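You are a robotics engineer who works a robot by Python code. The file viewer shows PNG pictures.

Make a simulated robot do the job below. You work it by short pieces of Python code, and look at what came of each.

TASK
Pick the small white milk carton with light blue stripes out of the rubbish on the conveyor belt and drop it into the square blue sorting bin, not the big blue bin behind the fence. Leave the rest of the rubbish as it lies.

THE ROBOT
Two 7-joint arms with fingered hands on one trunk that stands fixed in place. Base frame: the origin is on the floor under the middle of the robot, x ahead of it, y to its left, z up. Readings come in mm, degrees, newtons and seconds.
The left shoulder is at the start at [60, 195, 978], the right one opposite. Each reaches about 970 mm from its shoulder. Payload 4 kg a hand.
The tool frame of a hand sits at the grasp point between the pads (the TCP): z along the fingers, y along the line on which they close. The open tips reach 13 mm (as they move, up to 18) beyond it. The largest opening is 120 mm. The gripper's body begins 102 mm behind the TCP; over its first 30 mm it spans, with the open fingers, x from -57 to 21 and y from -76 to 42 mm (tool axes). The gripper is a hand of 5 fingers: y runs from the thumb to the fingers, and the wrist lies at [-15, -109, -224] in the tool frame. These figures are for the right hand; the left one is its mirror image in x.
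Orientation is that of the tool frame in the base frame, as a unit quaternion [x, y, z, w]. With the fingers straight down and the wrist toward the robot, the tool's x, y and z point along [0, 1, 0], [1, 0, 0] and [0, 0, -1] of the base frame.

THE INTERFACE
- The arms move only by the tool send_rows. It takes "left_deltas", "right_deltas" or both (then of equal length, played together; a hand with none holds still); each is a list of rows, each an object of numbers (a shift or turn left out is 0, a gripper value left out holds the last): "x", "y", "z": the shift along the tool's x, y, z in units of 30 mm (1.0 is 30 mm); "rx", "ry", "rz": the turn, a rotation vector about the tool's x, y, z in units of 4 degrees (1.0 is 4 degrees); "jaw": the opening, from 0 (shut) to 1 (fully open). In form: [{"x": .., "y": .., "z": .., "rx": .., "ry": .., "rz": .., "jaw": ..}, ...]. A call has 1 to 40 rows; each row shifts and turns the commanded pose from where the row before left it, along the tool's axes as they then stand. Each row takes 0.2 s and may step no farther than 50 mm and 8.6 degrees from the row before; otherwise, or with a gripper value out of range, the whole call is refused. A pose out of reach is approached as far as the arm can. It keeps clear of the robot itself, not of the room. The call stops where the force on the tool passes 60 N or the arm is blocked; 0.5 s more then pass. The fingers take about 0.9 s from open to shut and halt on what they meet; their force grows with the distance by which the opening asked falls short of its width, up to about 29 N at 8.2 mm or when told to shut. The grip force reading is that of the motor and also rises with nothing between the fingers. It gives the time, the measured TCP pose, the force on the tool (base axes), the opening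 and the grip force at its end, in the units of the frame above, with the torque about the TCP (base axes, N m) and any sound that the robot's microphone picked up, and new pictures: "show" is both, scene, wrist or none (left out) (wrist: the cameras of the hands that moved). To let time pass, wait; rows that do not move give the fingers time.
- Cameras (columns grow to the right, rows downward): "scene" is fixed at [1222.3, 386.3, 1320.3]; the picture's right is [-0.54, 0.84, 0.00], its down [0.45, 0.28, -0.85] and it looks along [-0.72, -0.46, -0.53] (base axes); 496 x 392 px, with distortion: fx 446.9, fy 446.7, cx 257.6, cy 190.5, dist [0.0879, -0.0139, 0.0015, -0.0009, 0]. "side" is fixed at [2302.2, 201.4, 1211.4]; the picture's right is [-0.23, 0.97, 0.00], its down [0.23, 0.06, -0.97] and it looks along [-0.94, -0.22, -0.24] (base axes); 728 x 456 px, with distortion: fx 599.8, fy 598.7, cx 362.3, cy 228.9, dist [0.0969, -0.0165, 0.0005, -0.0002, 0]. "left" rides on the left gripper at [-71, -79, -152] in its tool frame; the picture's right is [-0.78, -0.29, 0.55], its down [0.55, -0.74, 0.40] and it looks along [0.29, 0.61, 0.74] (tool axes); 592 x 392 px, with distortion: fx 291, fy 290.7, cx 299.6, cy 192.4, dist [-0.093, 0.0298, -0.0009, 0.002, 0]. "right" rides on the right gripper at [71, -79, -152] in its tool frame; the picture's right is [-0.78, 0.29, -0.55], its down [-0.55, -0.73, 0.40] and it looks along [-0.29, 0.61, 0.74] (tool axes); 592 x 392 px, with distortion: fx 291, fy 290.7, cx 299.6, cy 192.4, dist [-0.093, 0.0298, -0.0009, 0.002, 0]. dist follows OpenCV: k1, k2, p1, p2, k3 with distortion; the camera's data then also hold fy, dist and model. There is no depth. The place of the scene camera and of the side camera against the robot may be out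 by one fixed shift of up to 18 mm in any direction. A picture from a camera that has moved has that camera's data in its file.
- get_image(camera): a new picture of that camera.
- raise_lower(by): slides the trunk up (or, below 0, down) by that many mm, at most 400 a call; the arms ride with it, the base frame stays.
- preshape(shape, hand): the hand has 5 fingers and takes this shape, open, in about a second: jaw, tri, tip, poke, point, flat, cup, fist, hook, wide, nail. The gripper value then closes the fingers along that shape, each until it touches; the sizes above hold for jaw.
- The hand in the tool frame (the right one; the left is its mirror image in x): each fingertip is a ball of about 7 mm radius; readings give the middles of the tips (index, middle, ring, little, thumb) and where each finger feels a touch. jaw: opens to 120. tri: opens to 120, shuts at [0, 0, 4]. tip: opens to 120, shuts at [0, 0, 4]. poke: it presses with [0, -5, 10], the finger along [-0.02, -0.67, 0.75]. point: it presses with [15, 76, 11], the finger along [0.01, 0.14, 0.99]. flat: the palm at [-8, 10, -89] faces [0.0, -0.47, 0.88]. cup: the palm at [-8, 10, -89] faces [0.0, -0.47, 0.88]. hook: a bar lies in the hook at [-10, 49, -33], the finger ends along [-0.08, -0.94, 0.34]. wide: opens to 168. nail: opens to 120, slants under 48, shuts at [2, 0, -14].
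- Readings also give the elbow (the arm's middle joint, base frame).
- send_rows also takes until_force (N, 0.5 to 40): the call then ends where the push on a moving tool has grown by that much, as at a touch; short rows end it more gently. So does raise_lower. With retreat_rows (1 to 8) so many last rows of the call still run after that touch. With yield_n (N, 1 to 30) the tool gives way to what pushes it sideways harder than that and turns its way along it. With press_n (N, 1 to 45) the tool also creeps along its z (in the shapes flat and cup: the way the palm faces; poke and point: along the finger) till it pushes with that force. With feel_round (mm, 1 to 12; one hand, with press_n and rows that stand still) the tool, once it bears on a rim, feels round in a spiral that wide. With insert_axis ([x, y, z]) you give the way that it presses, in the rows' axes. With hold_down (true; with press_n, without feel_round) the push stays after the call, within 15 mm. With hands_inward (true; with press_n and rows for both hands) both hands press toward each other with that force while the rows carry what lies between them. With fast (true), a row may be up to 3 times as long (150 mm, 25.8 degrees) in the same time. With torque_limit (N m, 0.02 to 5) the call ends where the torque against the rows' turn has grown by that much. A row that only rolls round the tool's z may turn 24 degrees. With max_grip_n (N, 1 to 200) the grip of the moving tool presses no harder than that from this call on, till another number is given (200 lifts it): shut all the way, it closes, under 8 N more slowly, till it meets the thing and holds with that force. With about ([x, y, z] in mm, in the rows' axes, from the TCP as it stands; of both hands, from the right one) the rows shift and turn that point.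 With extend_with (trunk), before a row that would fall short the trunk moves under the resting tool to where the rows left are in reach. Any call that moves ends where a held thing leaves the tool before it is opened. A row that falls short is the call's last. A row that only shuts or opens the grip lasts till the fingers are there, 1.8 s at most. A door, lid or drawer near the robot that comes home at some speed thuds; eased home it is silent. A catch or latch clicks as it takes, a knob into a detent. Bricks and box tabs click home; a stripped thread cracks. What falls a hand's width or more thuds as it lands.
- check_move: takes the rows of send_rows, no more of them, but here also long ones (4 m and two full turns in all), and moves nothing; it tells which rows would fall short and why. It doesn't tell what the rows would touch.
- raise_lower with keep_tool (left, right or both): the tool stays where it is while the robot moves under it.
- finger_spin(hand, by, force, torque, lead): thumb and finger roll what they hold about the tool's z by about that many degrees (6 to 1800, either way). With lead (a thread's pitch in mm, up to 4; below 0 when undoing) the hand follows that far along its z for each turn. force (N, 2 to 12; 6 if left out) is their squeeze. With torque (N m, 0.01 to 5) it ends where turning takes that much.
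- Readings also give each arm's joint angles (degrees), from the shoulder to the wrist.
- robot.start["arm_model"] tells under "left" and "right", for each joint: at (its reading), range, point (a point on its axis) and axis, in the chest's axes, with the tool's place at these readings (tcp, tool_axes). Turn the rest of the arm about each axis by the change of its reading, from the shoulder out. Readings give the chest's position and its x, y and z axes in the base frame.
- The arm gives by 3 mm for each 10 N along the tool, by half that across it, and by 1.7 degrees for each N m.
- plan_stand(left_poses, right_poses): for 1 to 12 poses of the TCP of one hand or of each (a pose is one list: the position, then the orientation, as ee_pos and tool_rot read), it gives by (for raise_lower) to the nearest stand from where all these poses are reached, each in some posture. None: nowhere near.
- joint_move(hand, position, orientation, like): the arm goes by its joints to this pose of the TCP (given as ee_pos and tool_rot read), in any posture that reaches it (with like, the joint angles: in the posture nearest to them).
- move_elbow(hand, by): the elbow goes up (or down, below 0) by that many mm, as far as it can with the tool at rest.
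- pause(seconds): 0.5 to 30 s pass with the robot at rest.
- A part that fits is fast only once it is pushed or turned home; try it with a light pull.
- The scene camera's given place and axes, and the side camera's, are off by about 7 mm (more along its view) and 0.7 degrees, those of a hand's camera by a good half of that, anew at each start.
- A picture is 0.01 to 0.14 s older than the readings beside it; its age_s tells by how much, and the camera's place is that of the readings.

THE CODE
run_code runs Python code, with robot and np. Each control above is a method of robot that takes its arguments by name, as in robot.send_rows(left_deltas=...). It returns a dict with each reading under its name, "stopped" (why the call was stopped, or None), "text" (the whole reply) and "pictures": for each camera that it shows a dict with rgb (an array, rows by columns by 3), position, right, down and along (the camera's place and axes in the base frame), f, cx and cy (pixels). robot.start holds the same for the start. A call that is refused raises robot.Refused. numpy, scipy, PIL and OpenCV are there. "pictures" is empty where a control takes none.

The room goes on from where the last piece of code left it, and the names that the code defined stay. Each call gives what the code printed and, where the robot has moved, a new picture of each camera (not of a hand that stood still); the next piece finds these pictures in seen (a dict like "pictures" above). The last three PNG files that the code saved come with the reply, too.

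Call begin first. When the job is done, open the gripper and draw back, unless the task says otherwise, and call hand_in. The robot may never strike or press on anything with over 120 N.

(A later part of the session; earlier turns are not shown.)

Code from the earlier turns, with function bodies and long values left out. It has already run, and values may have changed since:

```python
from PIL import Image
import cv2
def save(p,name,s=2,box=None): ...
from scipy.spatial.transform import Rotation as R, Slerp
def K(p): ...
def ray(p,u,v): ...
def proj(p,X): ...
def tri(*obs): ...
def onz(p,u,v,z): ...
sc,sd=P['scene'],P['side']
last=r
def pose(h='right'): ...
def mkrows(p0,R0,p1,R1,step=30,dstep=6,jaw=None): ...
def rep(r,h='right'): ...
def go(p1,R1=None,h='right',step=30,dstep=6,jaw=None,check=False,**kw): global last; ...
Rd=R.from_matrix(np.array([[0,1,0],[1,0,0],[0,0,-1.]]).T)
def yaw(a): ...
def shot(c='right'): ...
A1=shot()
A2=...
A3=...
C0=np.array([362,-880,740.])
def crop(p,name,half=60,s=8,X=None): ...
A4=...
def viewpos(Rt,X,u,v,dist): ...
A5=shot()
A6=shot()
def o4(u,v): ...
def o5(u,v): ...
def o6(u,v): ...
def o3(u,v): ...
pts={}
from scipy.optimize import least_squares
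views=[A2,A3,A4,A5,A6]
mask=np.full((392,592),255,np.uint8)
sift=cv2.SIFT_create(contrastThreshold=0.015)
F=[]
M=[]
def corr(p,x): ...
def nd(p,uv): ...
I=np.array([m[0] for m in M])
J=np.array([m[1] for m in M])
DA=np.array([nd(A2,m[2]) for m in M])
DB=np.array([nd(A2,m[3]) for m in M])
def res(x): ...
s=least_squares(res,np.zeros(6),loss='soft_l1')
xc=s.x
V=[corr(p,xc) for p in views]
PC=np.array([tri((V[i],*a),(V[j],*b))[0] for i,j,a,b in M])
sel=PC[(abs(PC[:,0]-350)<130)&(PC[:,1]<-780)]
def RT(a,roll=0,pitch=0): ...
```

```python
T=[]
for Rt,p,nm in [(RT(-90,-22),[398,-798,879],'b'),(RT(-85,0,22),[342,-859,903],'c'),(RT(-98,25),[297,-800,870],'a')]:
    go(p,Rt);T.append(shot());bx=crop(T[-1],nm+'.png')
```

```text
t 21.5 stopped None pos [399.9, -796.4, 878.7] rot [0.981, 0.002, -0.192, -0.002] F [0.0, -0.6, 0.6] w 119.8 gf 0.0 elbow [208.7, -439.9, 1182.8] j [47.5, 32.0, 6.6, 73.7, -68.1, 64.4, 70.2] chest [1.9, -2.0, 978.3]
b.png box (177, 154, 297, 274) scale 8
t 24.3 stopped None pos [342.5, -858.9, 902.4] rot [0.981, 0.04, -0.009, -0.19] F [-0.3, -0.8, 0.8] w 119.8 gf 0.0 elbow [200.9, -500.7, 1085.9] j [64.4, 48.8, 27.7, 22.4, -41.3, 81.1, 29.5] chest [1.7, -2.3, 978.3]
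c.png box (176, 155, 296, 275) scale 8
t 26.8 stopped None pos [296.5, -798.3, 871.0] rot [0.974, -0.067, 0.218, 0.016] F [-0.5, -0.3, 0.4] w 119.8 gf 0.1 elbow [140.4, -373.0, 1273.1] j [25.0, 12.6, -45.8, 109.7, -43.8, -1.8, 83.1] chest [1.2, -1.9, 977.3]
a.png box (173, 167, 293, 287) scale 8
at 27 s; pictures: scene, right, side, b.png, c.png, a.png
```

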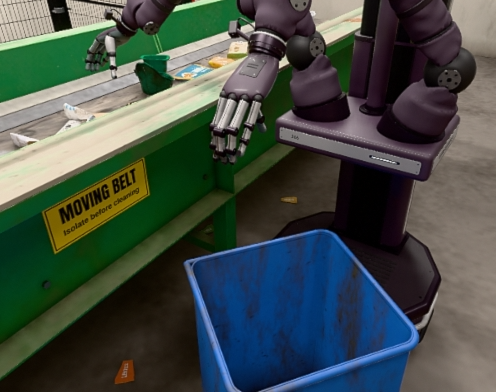

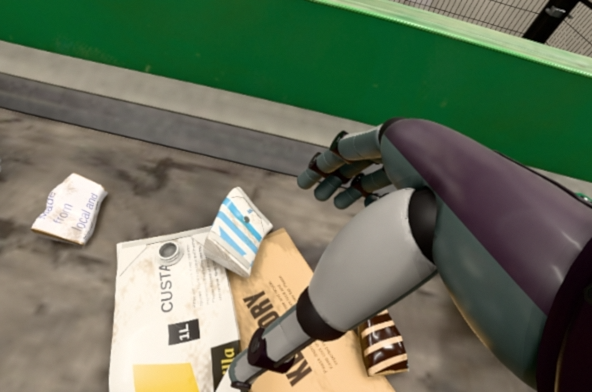

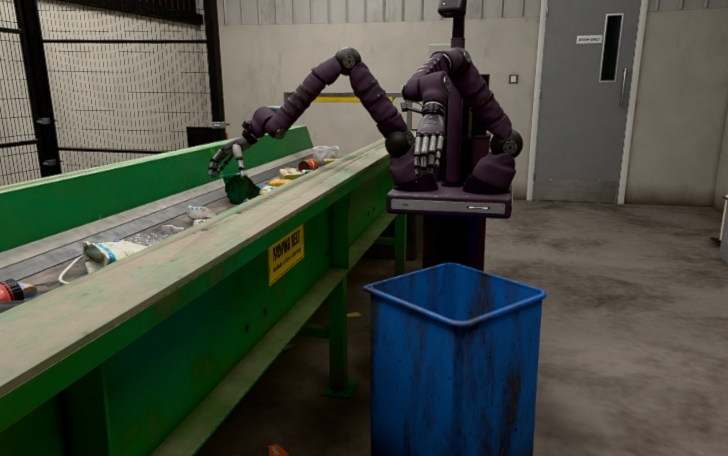

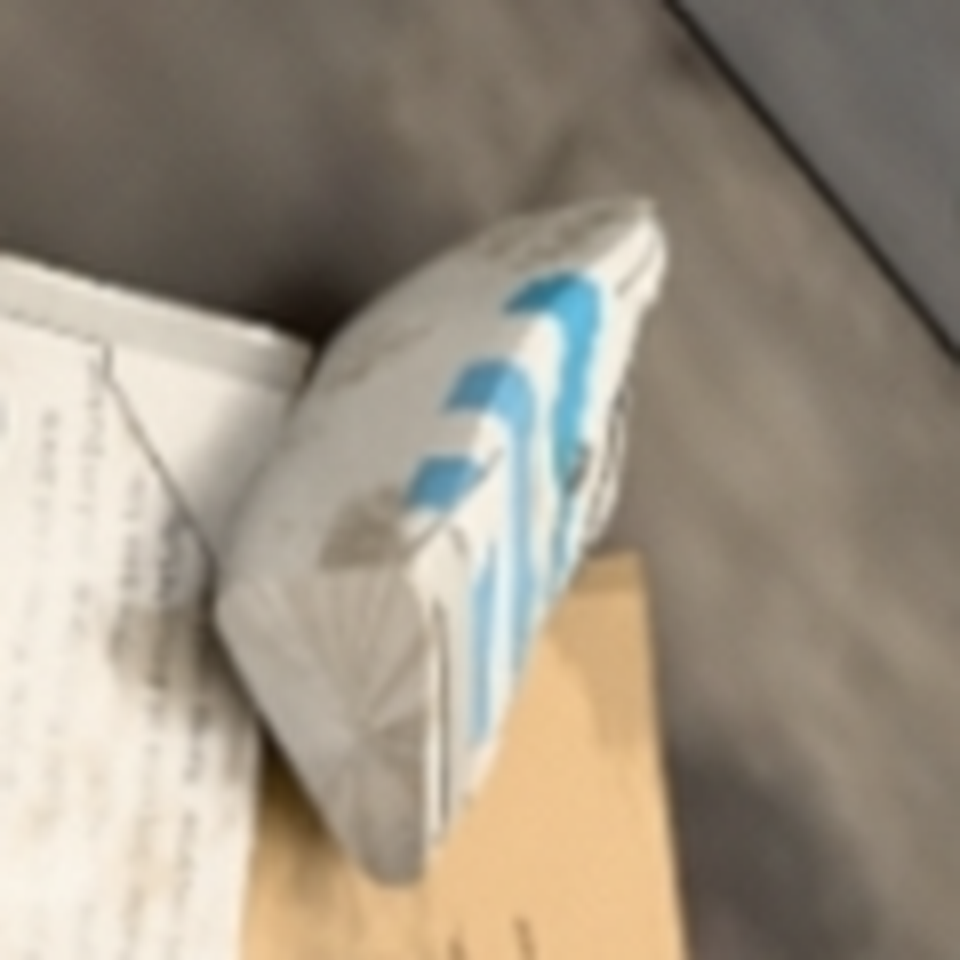

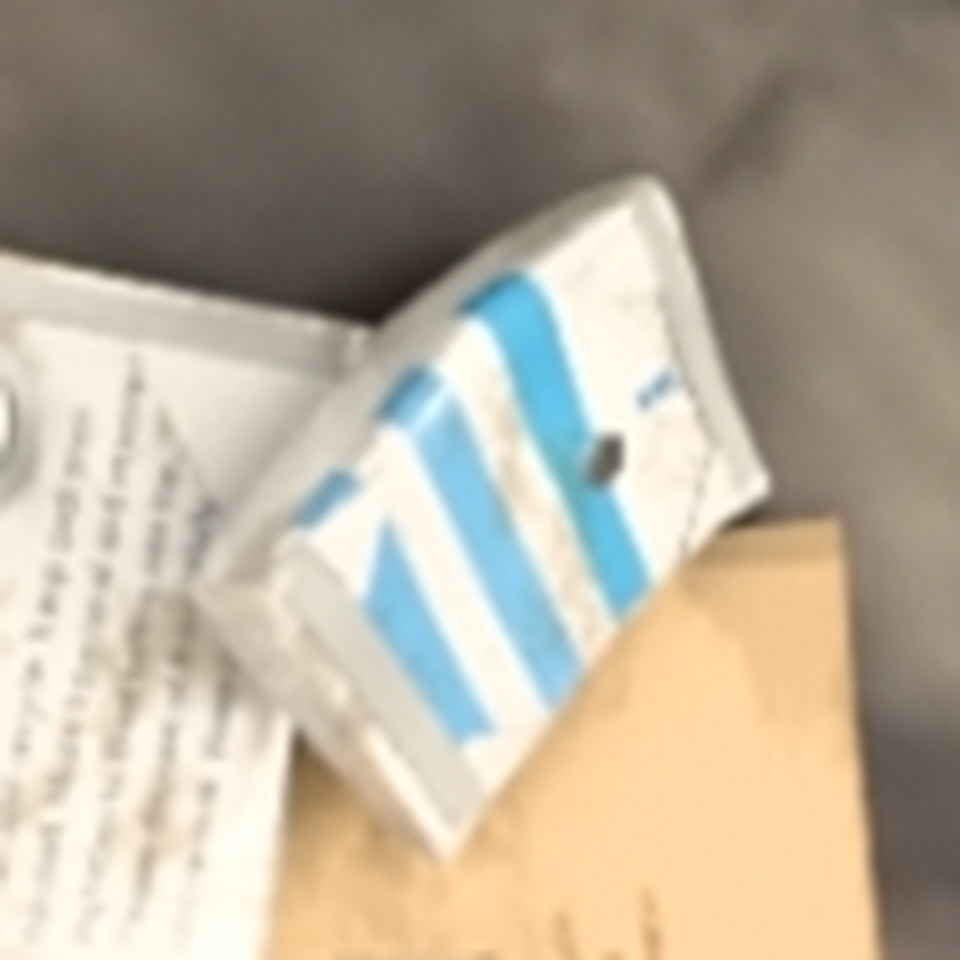

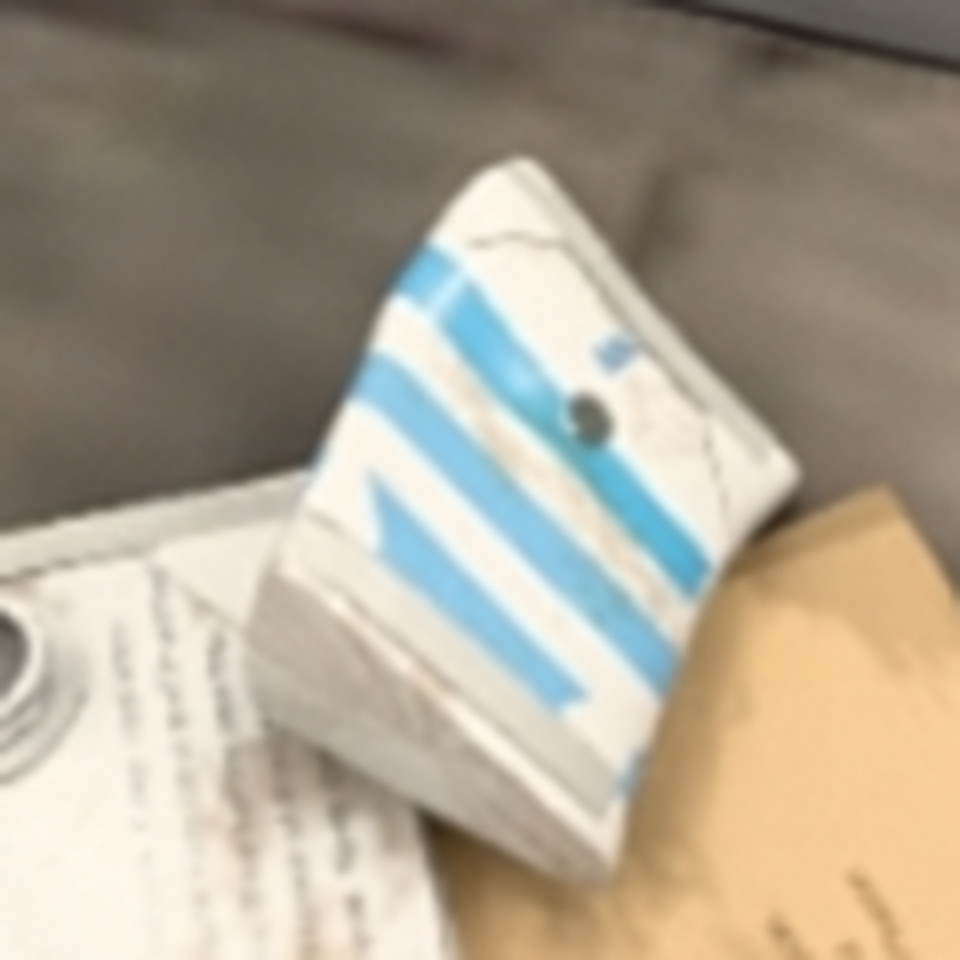

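```python
views=[A2,A3,A4,A5,A6]+T
for p in T:
    g=cv2.cvtColor(p['rgb'].astype(np.uint8),cv2.COLOR_RGB2GRAY);g=cv2.resize(g,None,fx=2,fy=2,interpolation=cv2.INTER_CUBIC)
    k,d=sift.detectAndCompute(g,cv2.resize(mask,None,fx=2,fy=2));F.append((np.array([x.pt for x in k])/2-0.375,d))
M=[]
for i in range(8):
  for j in range(i+1,8):
    if np.linalg.norm(views[i]['position']-views[j]['position'])<70: continue
    for m,m2 in cv2.BFMatcher().knnMatch(F[i][1],F[j][1],k=2):
        if m.distance<0.7*m2.distance:
            a=F[i][0][m.queryIdx];b=F[j][0][m.trainIdx]
            X,e=tri((views[i],*a),(views[j],*b))
            if max(e)<7 and 650<X[2]<800 and -1100<X[1]<-500: M.append((i,j,a,b))
I=np.array([m[0] for m in M]);J=np.array([m[1] for m in M]);DA=np.array([nd(A2,m[2]) for m in M]);DB=np.array([nd(A2,m[3]) for m in M])
s=least_squares(res,np.zeros(6),loss='soft_l1');xc=s.x
print(len(M),xc.round(2),np.median(abs(res(np.zeros(6))[:-6])),np.median(abs(res(xc)[:-6])))
V=[corr(p,xc) for p in views]
def o3(u,v):return (V[1],201+u/8-.5,171+v/8-.5)
def o4(u,v):return (V[2],166+u/8-.5,181+v/8-.5)
def o5(u,v):return (V[3],178+u/8-.5,138+v/8-.5)
def o6(u,v):return (V[4],165+u/8-.5,146+v/8-.5)
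for n,o in dict(a=[o4(640,150),o5(375,128),o6(830,490),o3(582,262)],b=[o4(742,530),o6(565,910),o3(635,530)],c=[o4(445,945),o5(712,765),o6(50,700),o3(450,792)],
 d=[o4(295,520),o5(485,600),o6(312,250)],e=[o4(160,610),o5(385,780),o3(270,580)],spot=[o4(600,457),o5(527,375),o6(550,600),o3(555,468)],
 card=[o4(808,572),o5(636,318),o3(675,560),(V[4],590/2.5,685/2.5)],spout=[(V[2],360/2.5,594/2.5),o5(35,880),o6(240,88),o3(62,462)]).items():
    X,e=tri(*o);pts[n]=X;print(n,X,e)
# fingertip check
p0,R0=pose()
for nm,v in (('raw',T[-1]),('corr',V[-1])):
    print(nm,proj(v,p0+R0.apply(np.array(last['right_fingertips']))).round(1).tolist())
im=np.array(Image.fromarray(T[-1]['rgb'].astype(np.uint8)).resize((592*3,392*3),Image.LANCZOS))
for v,col in ((T[-1],(255,0,0)),(V[-1],(0,255,0))):
    for u in proj(v,p0+R0.apply(np.array(last['right_fingertips']))): cv2.circle(im,tuple(((u+.5)*3).astype(int).tolist()),4,col,-1)
Image.fromarray(im[300:,500:1300]).save('d.png')
```

```text
2918 [ 6.07 -0.04 -1.9   0.1  -0.3  -0.66] 1.1937608838200688 0.4432321607946531
a [ 368.3 -928.1  757. ] [0.2, 0.9, 0.7, 1.4]
b [ 316.2 -915.1  708.2] [0.6, 1.4, 0.8]
c [ 326.7 -836.3  720.5] [0.3, 1.6, 0.3, 1.6]
d [ 377.1 -853.3  765.4] [1.2, 3.3, 4.2]
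e [ 382.8 -844.2  734.5] [2.5, 1.1, 1.7]
spot [ 347.9 -894.7  742.2] [0.3, 0.4, 0.8, 1.0]
card [ 301.3 -919.4  701.7] [0.7, 1.1, 1.2, 0.8]
spout [ 425.8 -843.3  719.6] [0.6, 0.4, 0.6, 1.0]
raw [[309.7, 179.1], [326.4, 191.1], [346.5, 199.3], [376.3, 199.8], [250.9, 370.5]]
corr [[303.5, 179.8], [320.1, 191.9], [340.0, 200.2], [369.3, 201.1], [239.2, 367.9]]
at 27 s; pictures: d.png
```

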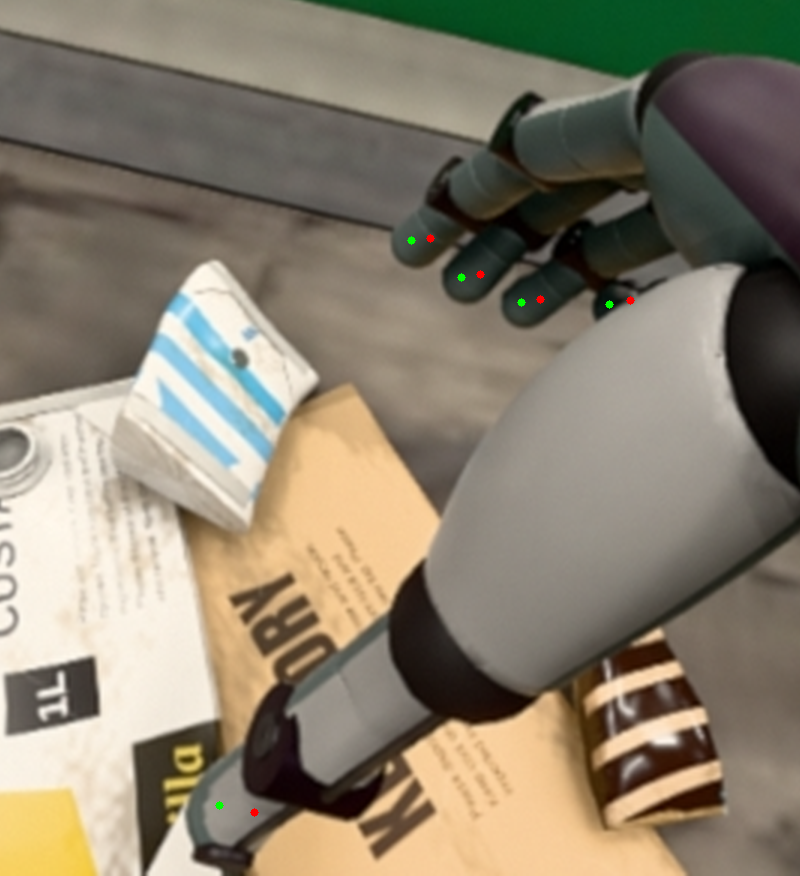

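```python
c=go([450,420,1000],Rd,h='left',check=True)
if 'every row is in reach' in c['text']: go([450,420,1000],Rd,h='left')
last=robot.preshape(shape='tri',hand='right');print(last['right_fingertips'],last['right_grip_width'])
yv=np.array([-0.125,-0.985,-0.10]);yv/=np.linalg.norm(yv)
xv=np.array([np.cos(np.radians(25)),0,np.sin(np.radians(25))]);xv-=yv*(xv@yv);xv/=np.linalg.norm(xv)
RG=R.from_matrix(np.stack([xv,yv,np.cross(xv,yv)],1));print(RG.as_matrix().round(2))
G=np.array([357,-883,736.])
print((G+RG.apply(np.array(last['right_fingertips']))).round())
zg=RG.apply([0,0,1])
go(G,RG,check=True)
go(G-zg*90,RG,step=20)
H1=corr(shot(),xc);save(H1,'a.png',2.5)
```

```text
every row is in reach
left fingertips at the last pose, as now bent (base frame): [[519.0, 416.0, 994.0], [519.0, 433.0, 994.0], [520.0, 450.0, 999.0], [521.0, 465.0, 1017.0], [385.0, 422.0, 997.0]]
t 31.5 stopped None pos [452.0, 422.3, 999.0] rot [0.707, 0.707, 0.001, -0.001] F [-0.1, -0.1, -1.3] w 119.7 gf 0.0 elbow [71.0, 224.8, 1332.4] j [-100.9, 18.0, -129.3, 111.1, 21.9, 40.0, -43.2] chest [0.5, 0.5, 978.9]
[[9.3, 67.0, 5.8], [-8.6, 66.9, 4.8], [-24.7, -9.8, -59.2], [-38.3, -12.0, -67.4], [0.0, -67.2, 1.7]] 120.0
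[[ 0.9  -0.13  0.42]
 [-0.16 -0.99  0.04]
 [ 0.41 -0.1  -0.91]]
[[ 359. -950.  728.]
 [ 343. -948.  721.]
 [ 311. -872.  780.]
 [ 296. -868.  782.]
 [ 366. -817.  741.]]
every row is in reach
right fingertips at the last pose, as now bent (base frame): [[359.0, -953.0, 728.0], [342.0, -950.0, 720.0], [311.0, -874.0, 781.0], [296.0, -870.0, 782.0], [366.0, -819.0, 740.0]]
t 34.5 stopped None pos [318.5, -888.3, 818.4] rot [0.973, -0.073, 0.216, -0.036] F [-0.3, -0.1, 0.3] w 119.9 gf 0.0 elbow [164.5, -465.3, 1183.4] j [57.8, 31.2, -14.0, 72.0, 6.6, 20.4, 32.8] chest [0.3, -1.0, 983.3]
at 35 s; pictures: scene, right, left, side, a.png
```

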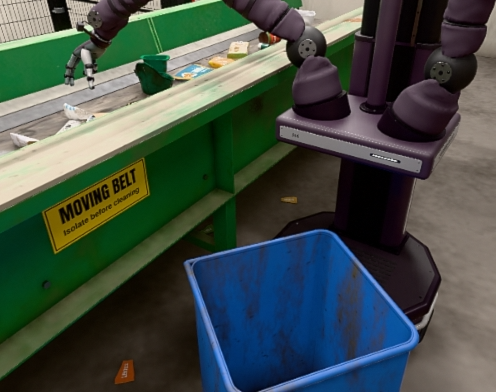

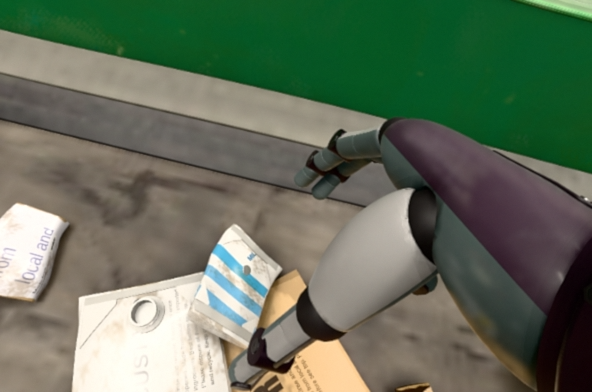

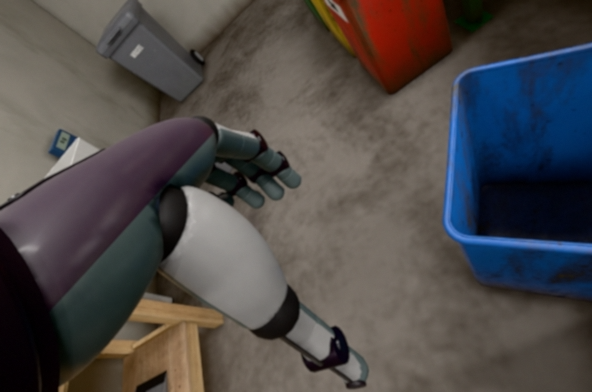

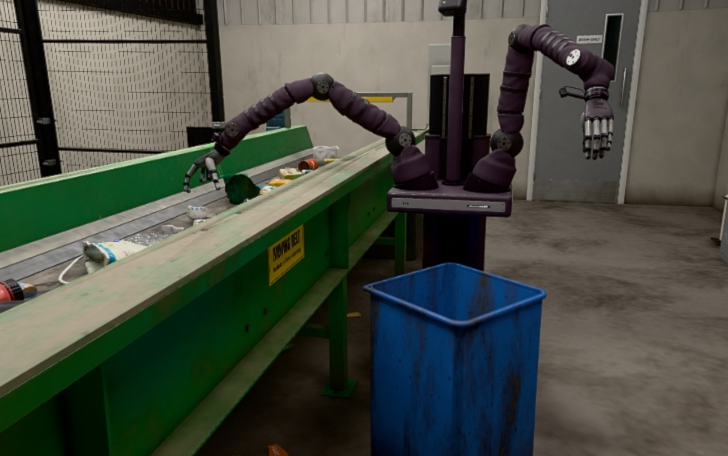

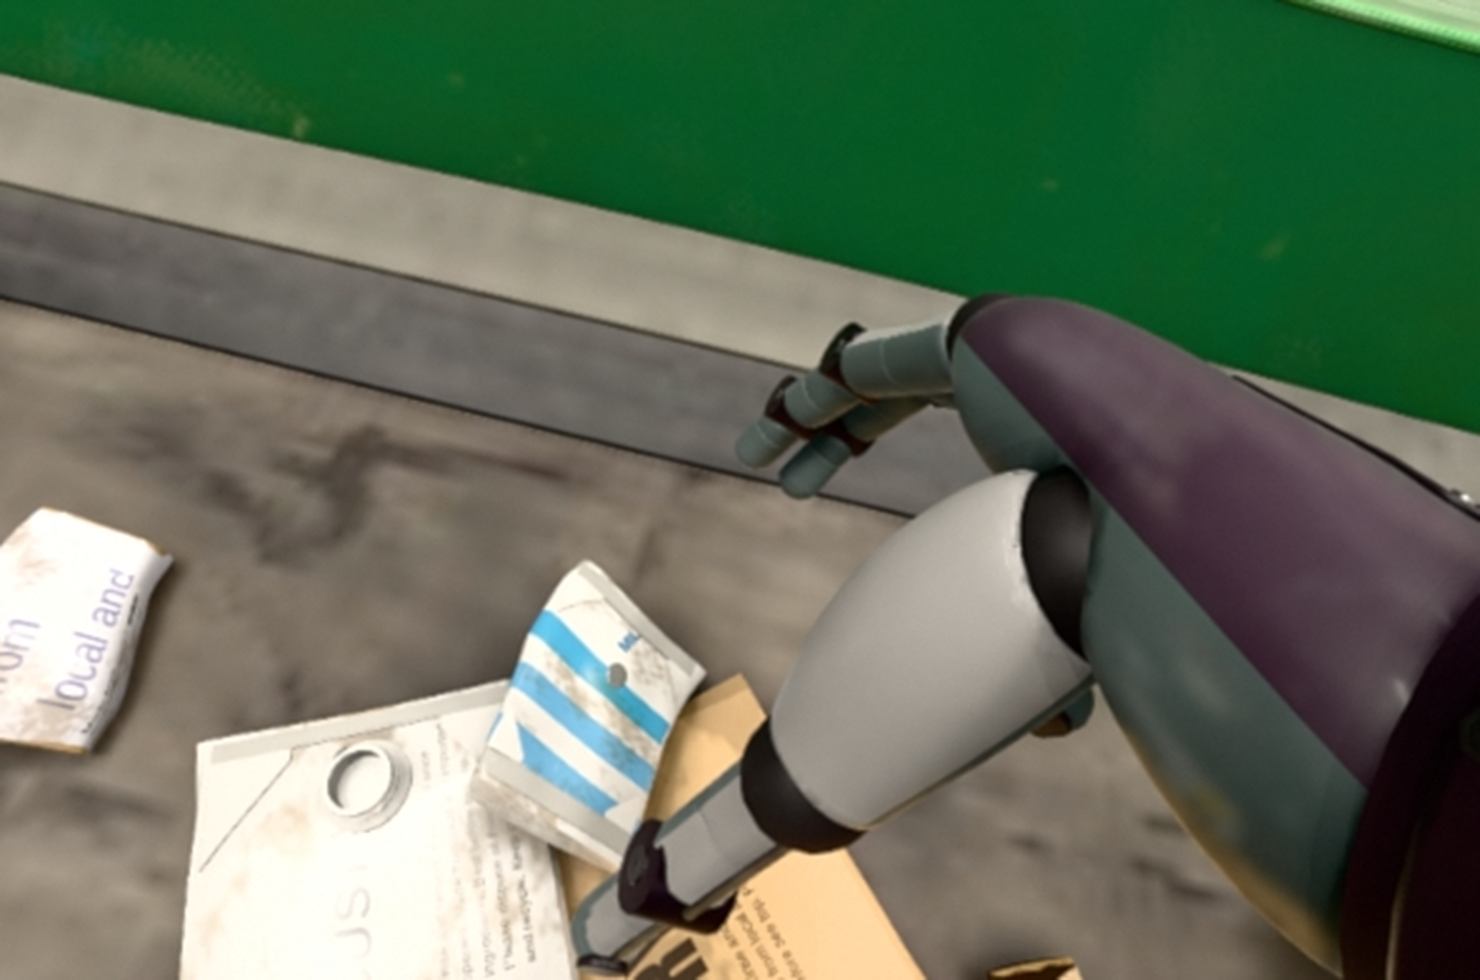

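```python
for n in 'abcde': print(n,RG.inv().apply(pts[n]-G).round(),(proj(H1,pts[n])[0]*2.5).round())
go(G-zg*35,RG,step=10,until_force=3)
go(G,RG,step=6,until_force=3)
print(last['text'])
H2=corr(shot(),xc);save(H2,'a.png',4,(150,100,420,392));save(shot('scene'),'b.png',8,(30,60,150,150));save(shot('side'),'c.png',8,(150,160,270,250))
```

```text
a [ 26.  41. -16.] [579. 558.]
b [-43.  40.   7.] [701. 668.]
c [-41. -41.   3.] [622. 869.]
d [ 26. -35. -17.] [471. 759.]
e [ 17. -41.  14.] [462. 799.]
t 37.4 stopped None pos [342.8, -885.1, 767.2] rot [0.974, -0.073, 0.212, -0.035] F [-0.2, 0.7, -0.5] w 119.9 gf 0.0 elbow [187.6, -475.9, 1157.7] j [55.4, 37.0, -15.7, 71.2, 6.7, 15.9, 35.1] chest [0.4, -1.0, 983.3]
t 40.1 stopped None pos [354.3, -883.6, 734.4] rot [0.973, -0.071, 0.216, -0.037] F [-0.1, 1.4, 0.3] w 119.9 gf 0.1 elbow [197.1, -483.0, 1134.9] j [55.5, 41.1, -15.3, 69.6, 7.2, 13.5, 35.7] chest [0.4, -1.1, 983.3]
clock: 40.1
left_ee_pos: [452.0, 422.0, 999.2]
left_tool_rot: [0.707, 0.707, 0.001, -0.001]
left_force: [-0.4, -0.2, 0.6]
left_moment: [0.01, 0.02, 0.0]
left_grip_width: 119.7
left_grasp_force: 0.1
left_shape: jaw
left_fingertips: [[-5.6, 67.1, 4.8], [10.9, 67.3, 5.1], [28.4, 68.1, 0.2], [42.5, 68.5, -17.6], [-0.6, -66.8, 1.5]]
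left_joint angles: [-100.3, 17.9, -128.9, 111.5, 22.3, 39.4, -43.7]
left_elbow: [72.6, 228.9, 1334.6]
right_ee_pos: [354.3, -883.6, 734.4]
right_tool_rot: [0.973, -0.071, 0.216, -0.037]
right_force: [-0.1, 1.4, 0.3]
right_moment: [-0.03, 0.0, 0.01]
right_grip_width: 119.9
right_grasp_force: 0.1
right_shape: tri
right_fingertips: [[9.3, 67.0, 5.8], [-8.6, 66.9, 4.8], [-24.6, -10.2, -65.9], [-37.3, -11.3, -72.5], [0.0, -67.2, 1.3]]
right_joint angles: [55.5, 41.1, -15.3, 69.6, 7.2, 13.5, 35.7]
right_elbow: [197.1, -483.0, 1134.9]
right joints allow a turn about the tool's z of: [60.0, -90.0]
trunk travel left (down, up): [-405.0, 185.0]
chest position: [0.4, -1.1, 983.3]
chest axes: [[1.0, 0.0, -0.001], [0.0, 1.0, 0.0012], [0.001, -0.0012, 1.0]]
at 40 s; pictures: scene, right, side, a.png, b.png, c.png
```

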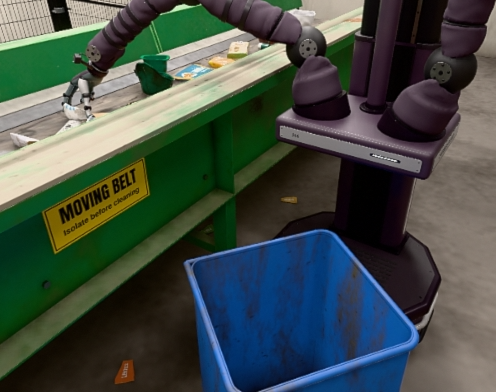

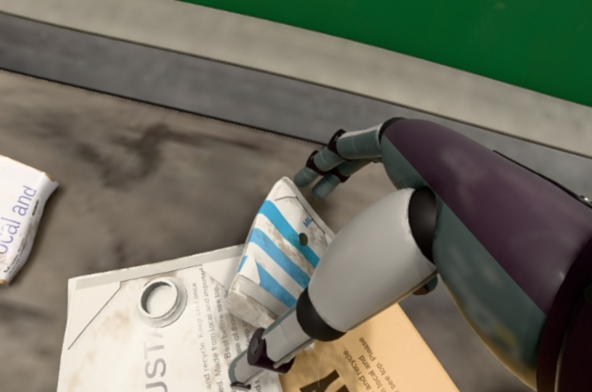

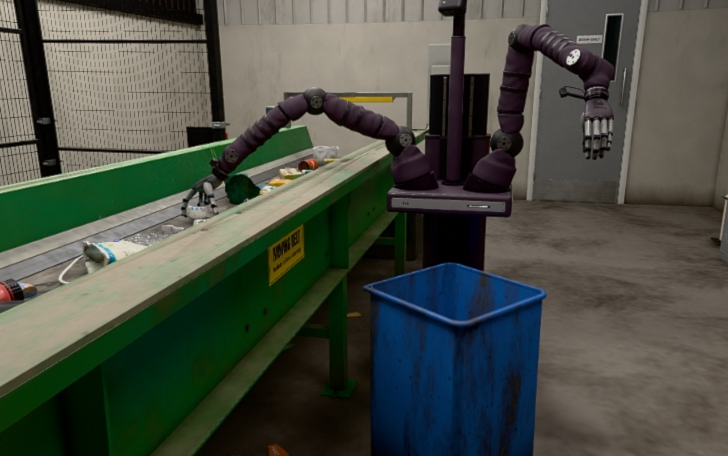

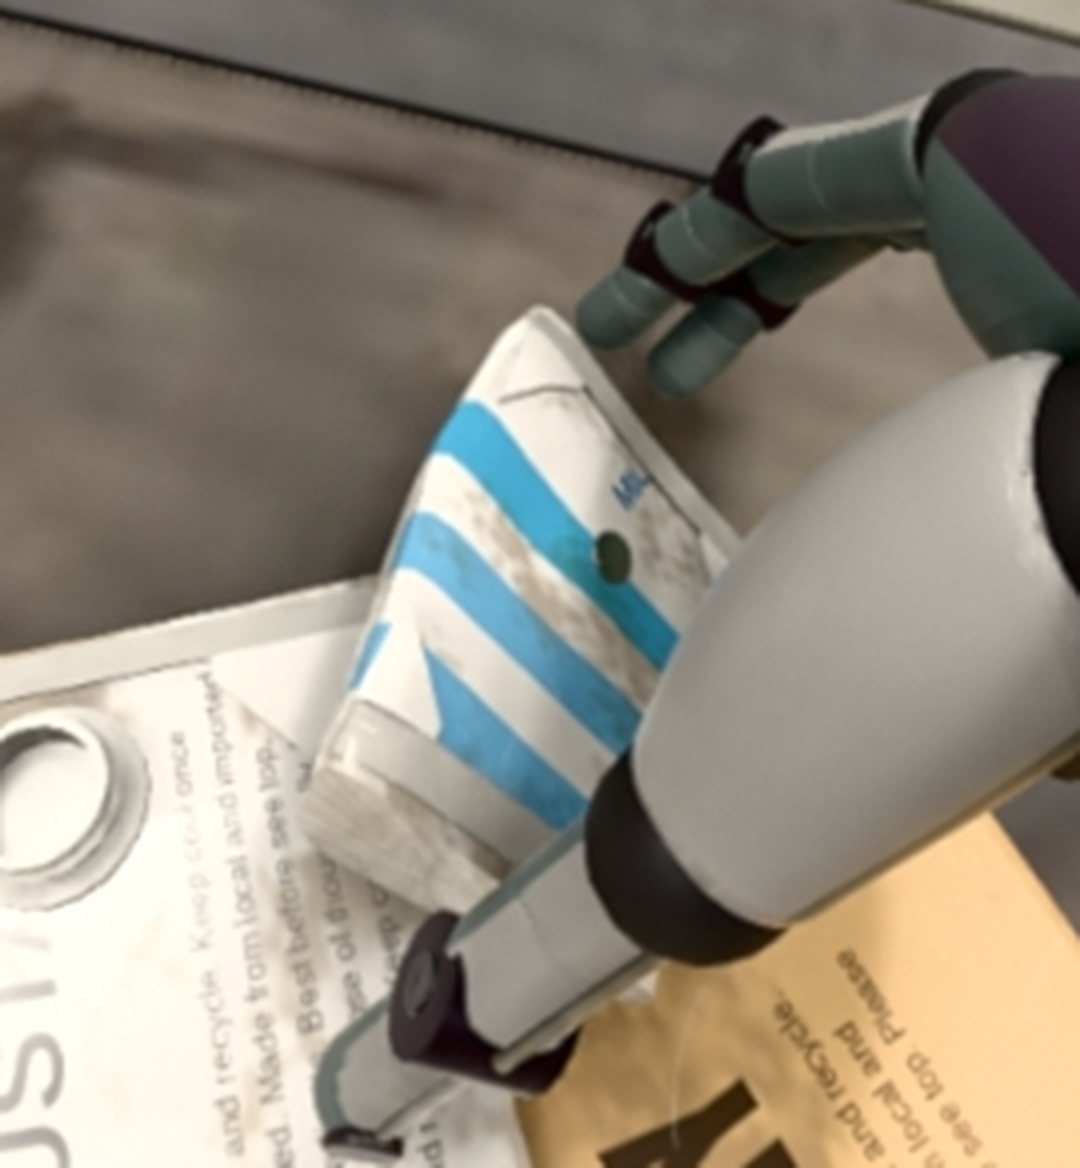

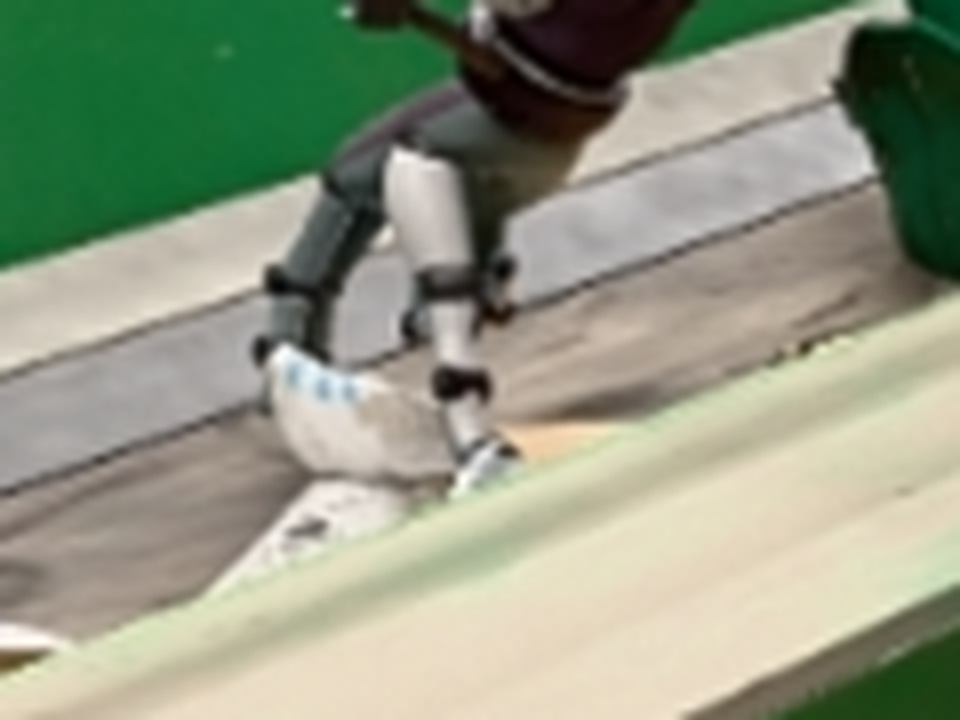

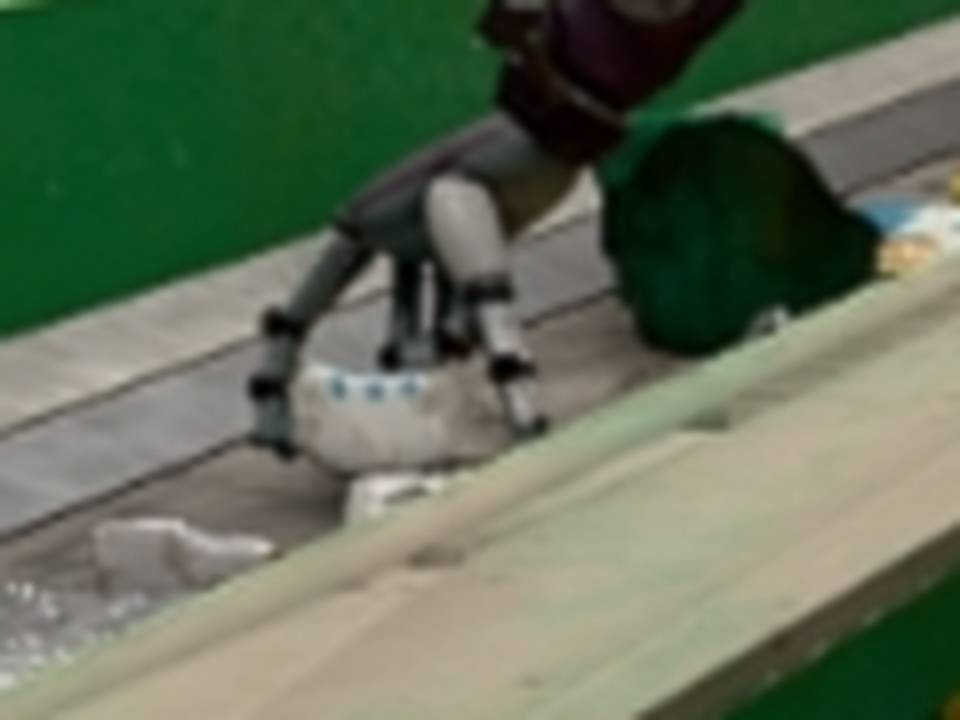

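```python
last=robot.send_rows(right_deltas=[{'jaw':j} for j in (0.92,0.85,0.8,0.76)],max_grip_n=7)
rep(last)
last=robot.send_rows(right_deltas=[{'jaw':0.0},{},{}],max_grip_n=7)
rep(last);print({k:v for k,v in last.items() if k.startswith('right') and ('touch' in k or 'tips' in k)})
H3=corr(shot(),xc);save(H3,'a.png',4,(150,100,420,392));save(shot('side'),'c.png',8,(150,160,270,250))
```

```text
t 42.6 stopped None pos [354.4, -883.9, 734.6] rot [0.973, -0.071, 0.216, -0.037] F [-0.4, -0.1, 0.1] w 91.0 gf 0.2 elbow [197.1, -483.0, 1134.9] j [55.5, 41.1, -15.3, 69.5, 7.2, 13.5, 35.7] chest [0.4, -1.0, 983.3]
t 44.3 stopped None pos [354.4, -883.9, 734.6] rot [0.973, -0.071, 0.216, -0.037] F [-1.5, -0.2, -1.2] w 75.2 gf 7.2 elbow [197.1, -483.0, 1134.9] j [55.5, 41.1, -15.3, 69.5, 7.2, 13.5, 35.7] chest [0.4, -1.0, 983.3]
{'right_fingertips': [[8.0, 45.5, 5.0], [-9.1, 45.5, 5.4], [-24.1, -7.6, -74.0], [-36.9, -8.4, -79.3], [-0.5, -45.5, 3.8]], 'right_touch': [[9.1, 39.7, 4.3], [-8.8, 39.0, 3.9], None, None, [-0.7, -40.3, 3.8]]}
at 44 s; pictures: scene, right, side, a.png, c.png
```

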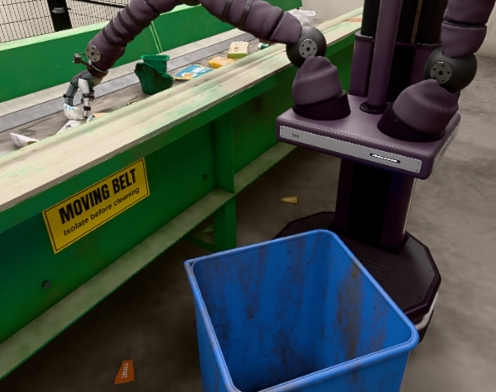

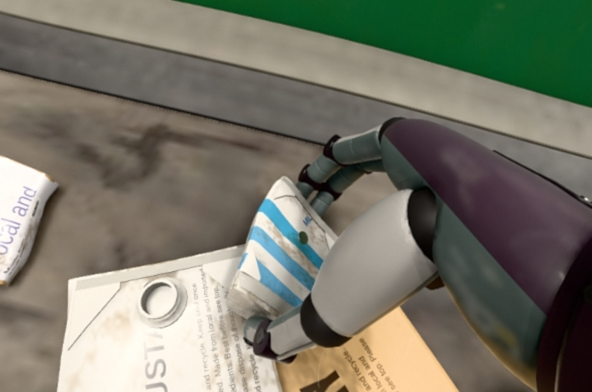

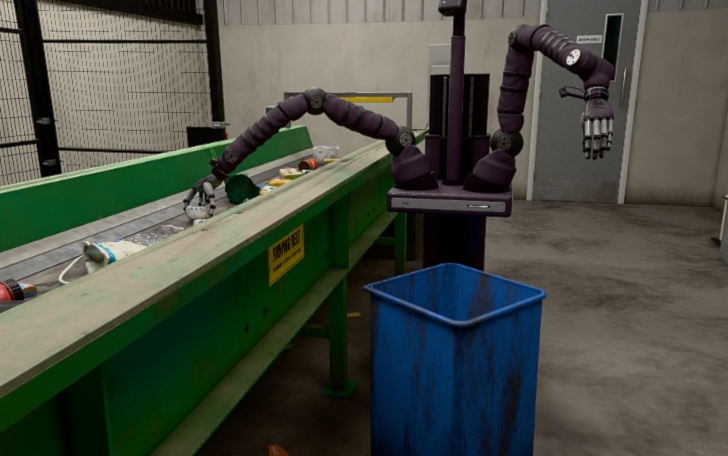

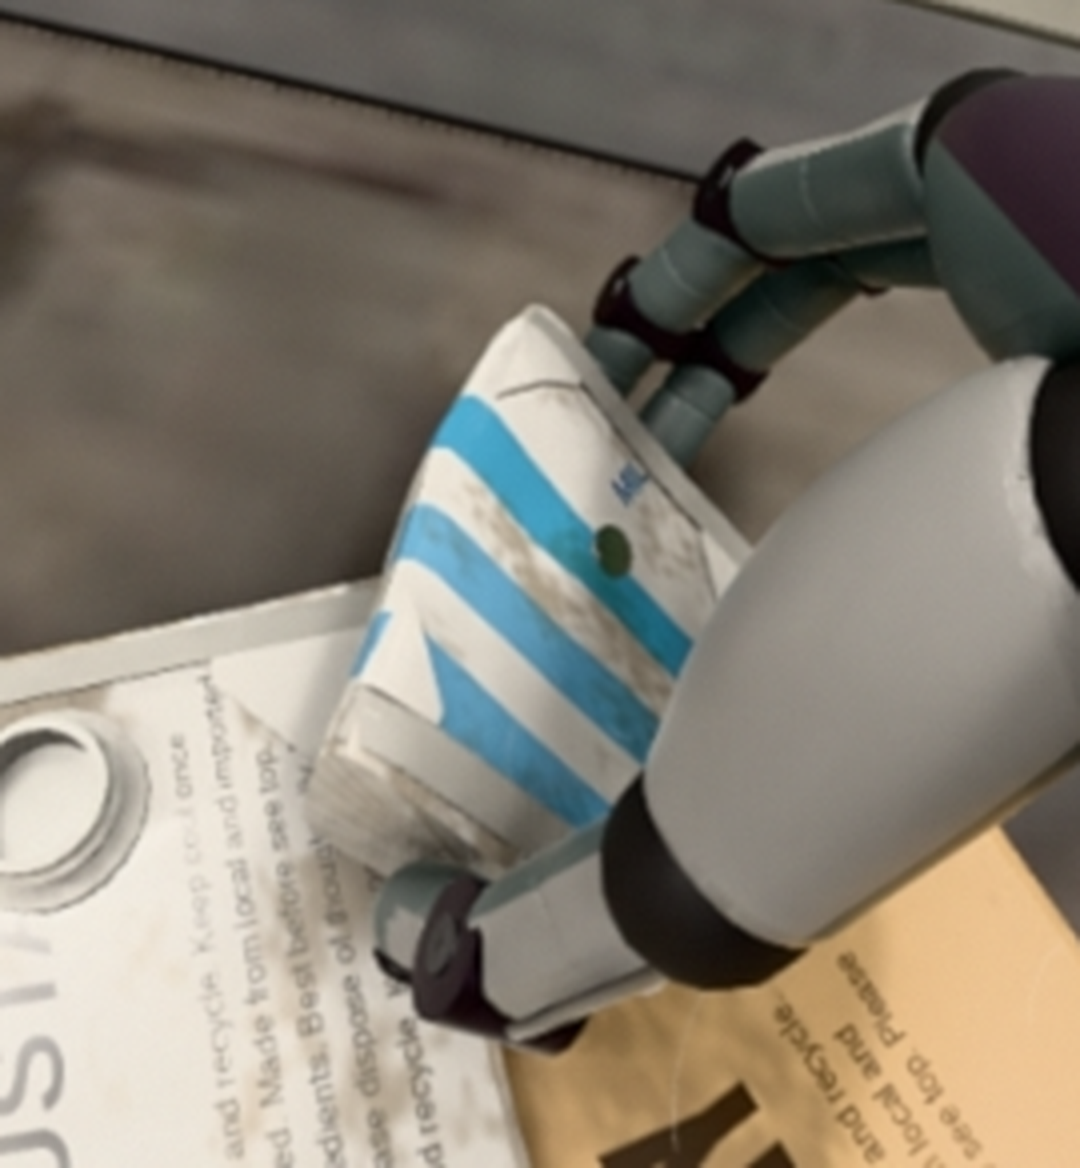

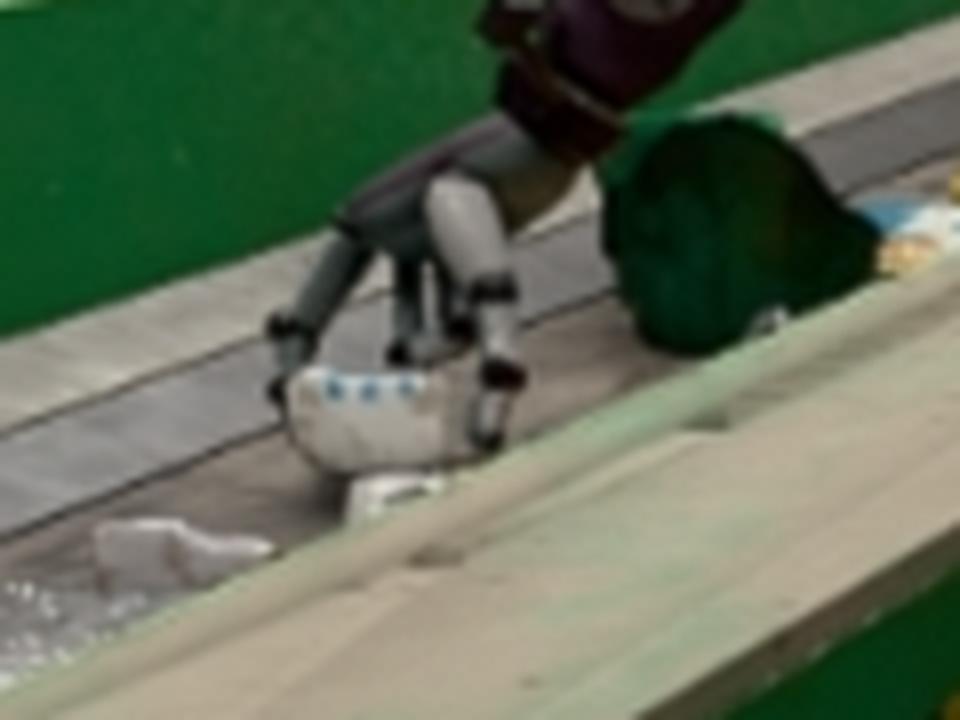

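```python
p0,R0=pose()
go(p0+[0,0,30],R0,step=5);print(last.get('right_touch'))
if not last['stopped'] and last['right_grip_width']>65:
    go(p0+[0,0,130],R0,step=14);print(last.get('right_touch'))
H4=corr(shot(),xc);save(H4,'a.png',2.5)
# near wall of the conveyor
for u,v in [(130,185),(60,265)]: print(u,v,[onz(A1,u,v,z) for z in (800,850)])
print(tri((sc,0,209),(sc,0,209.1)) if False else '')
```

```text
t 46.0 stopped None pos [355.7, -882.9, 764.7] rot [0.973, -0.071, 0.216, -0.037] F [0.2, -0.1, 0.0] w 75.2 gf 7.1 elbow [195.8, -470.2, 1153.7] j [53.7, 38.0, -16.9, 70.5, 6.8, 15.8, 36.4] chest [0.4, -1.0, 983.3]
[[8.4, 40.0, 4.6], [-9.6, 38.7, 3.6], None, None, [0.5, -39.3, 4.1]]
t 48.3 stopped None pos [354.9, -884.2, 865.9] rot [0.973, -0.071, 0.216, -0.037] F [0.9, -0.3, 0.1] w 75.2 gf 6.1 elbow [182.6, -449.4, 1192.7] j [50.0, 30.4, -20.0, 68.2, 4.4, 26.0, 38.5] chest [0.4, -1.0, 983.3]
[[8.5, 39.6, 5.0], [-8.4, 38.5, 4.0], None, None, [-1.1, -40.1, 4.5]]
130 185 [array([ 568.9, -341.6,  800. ]), array([ 547. , -350.9,  850. ])]
60 265 [array([ 440.6, -340.1,  800. ]), array([ 434.3, -349.6,  850. ])]
at 48 s; pictures: scene, right, side, a.png
```

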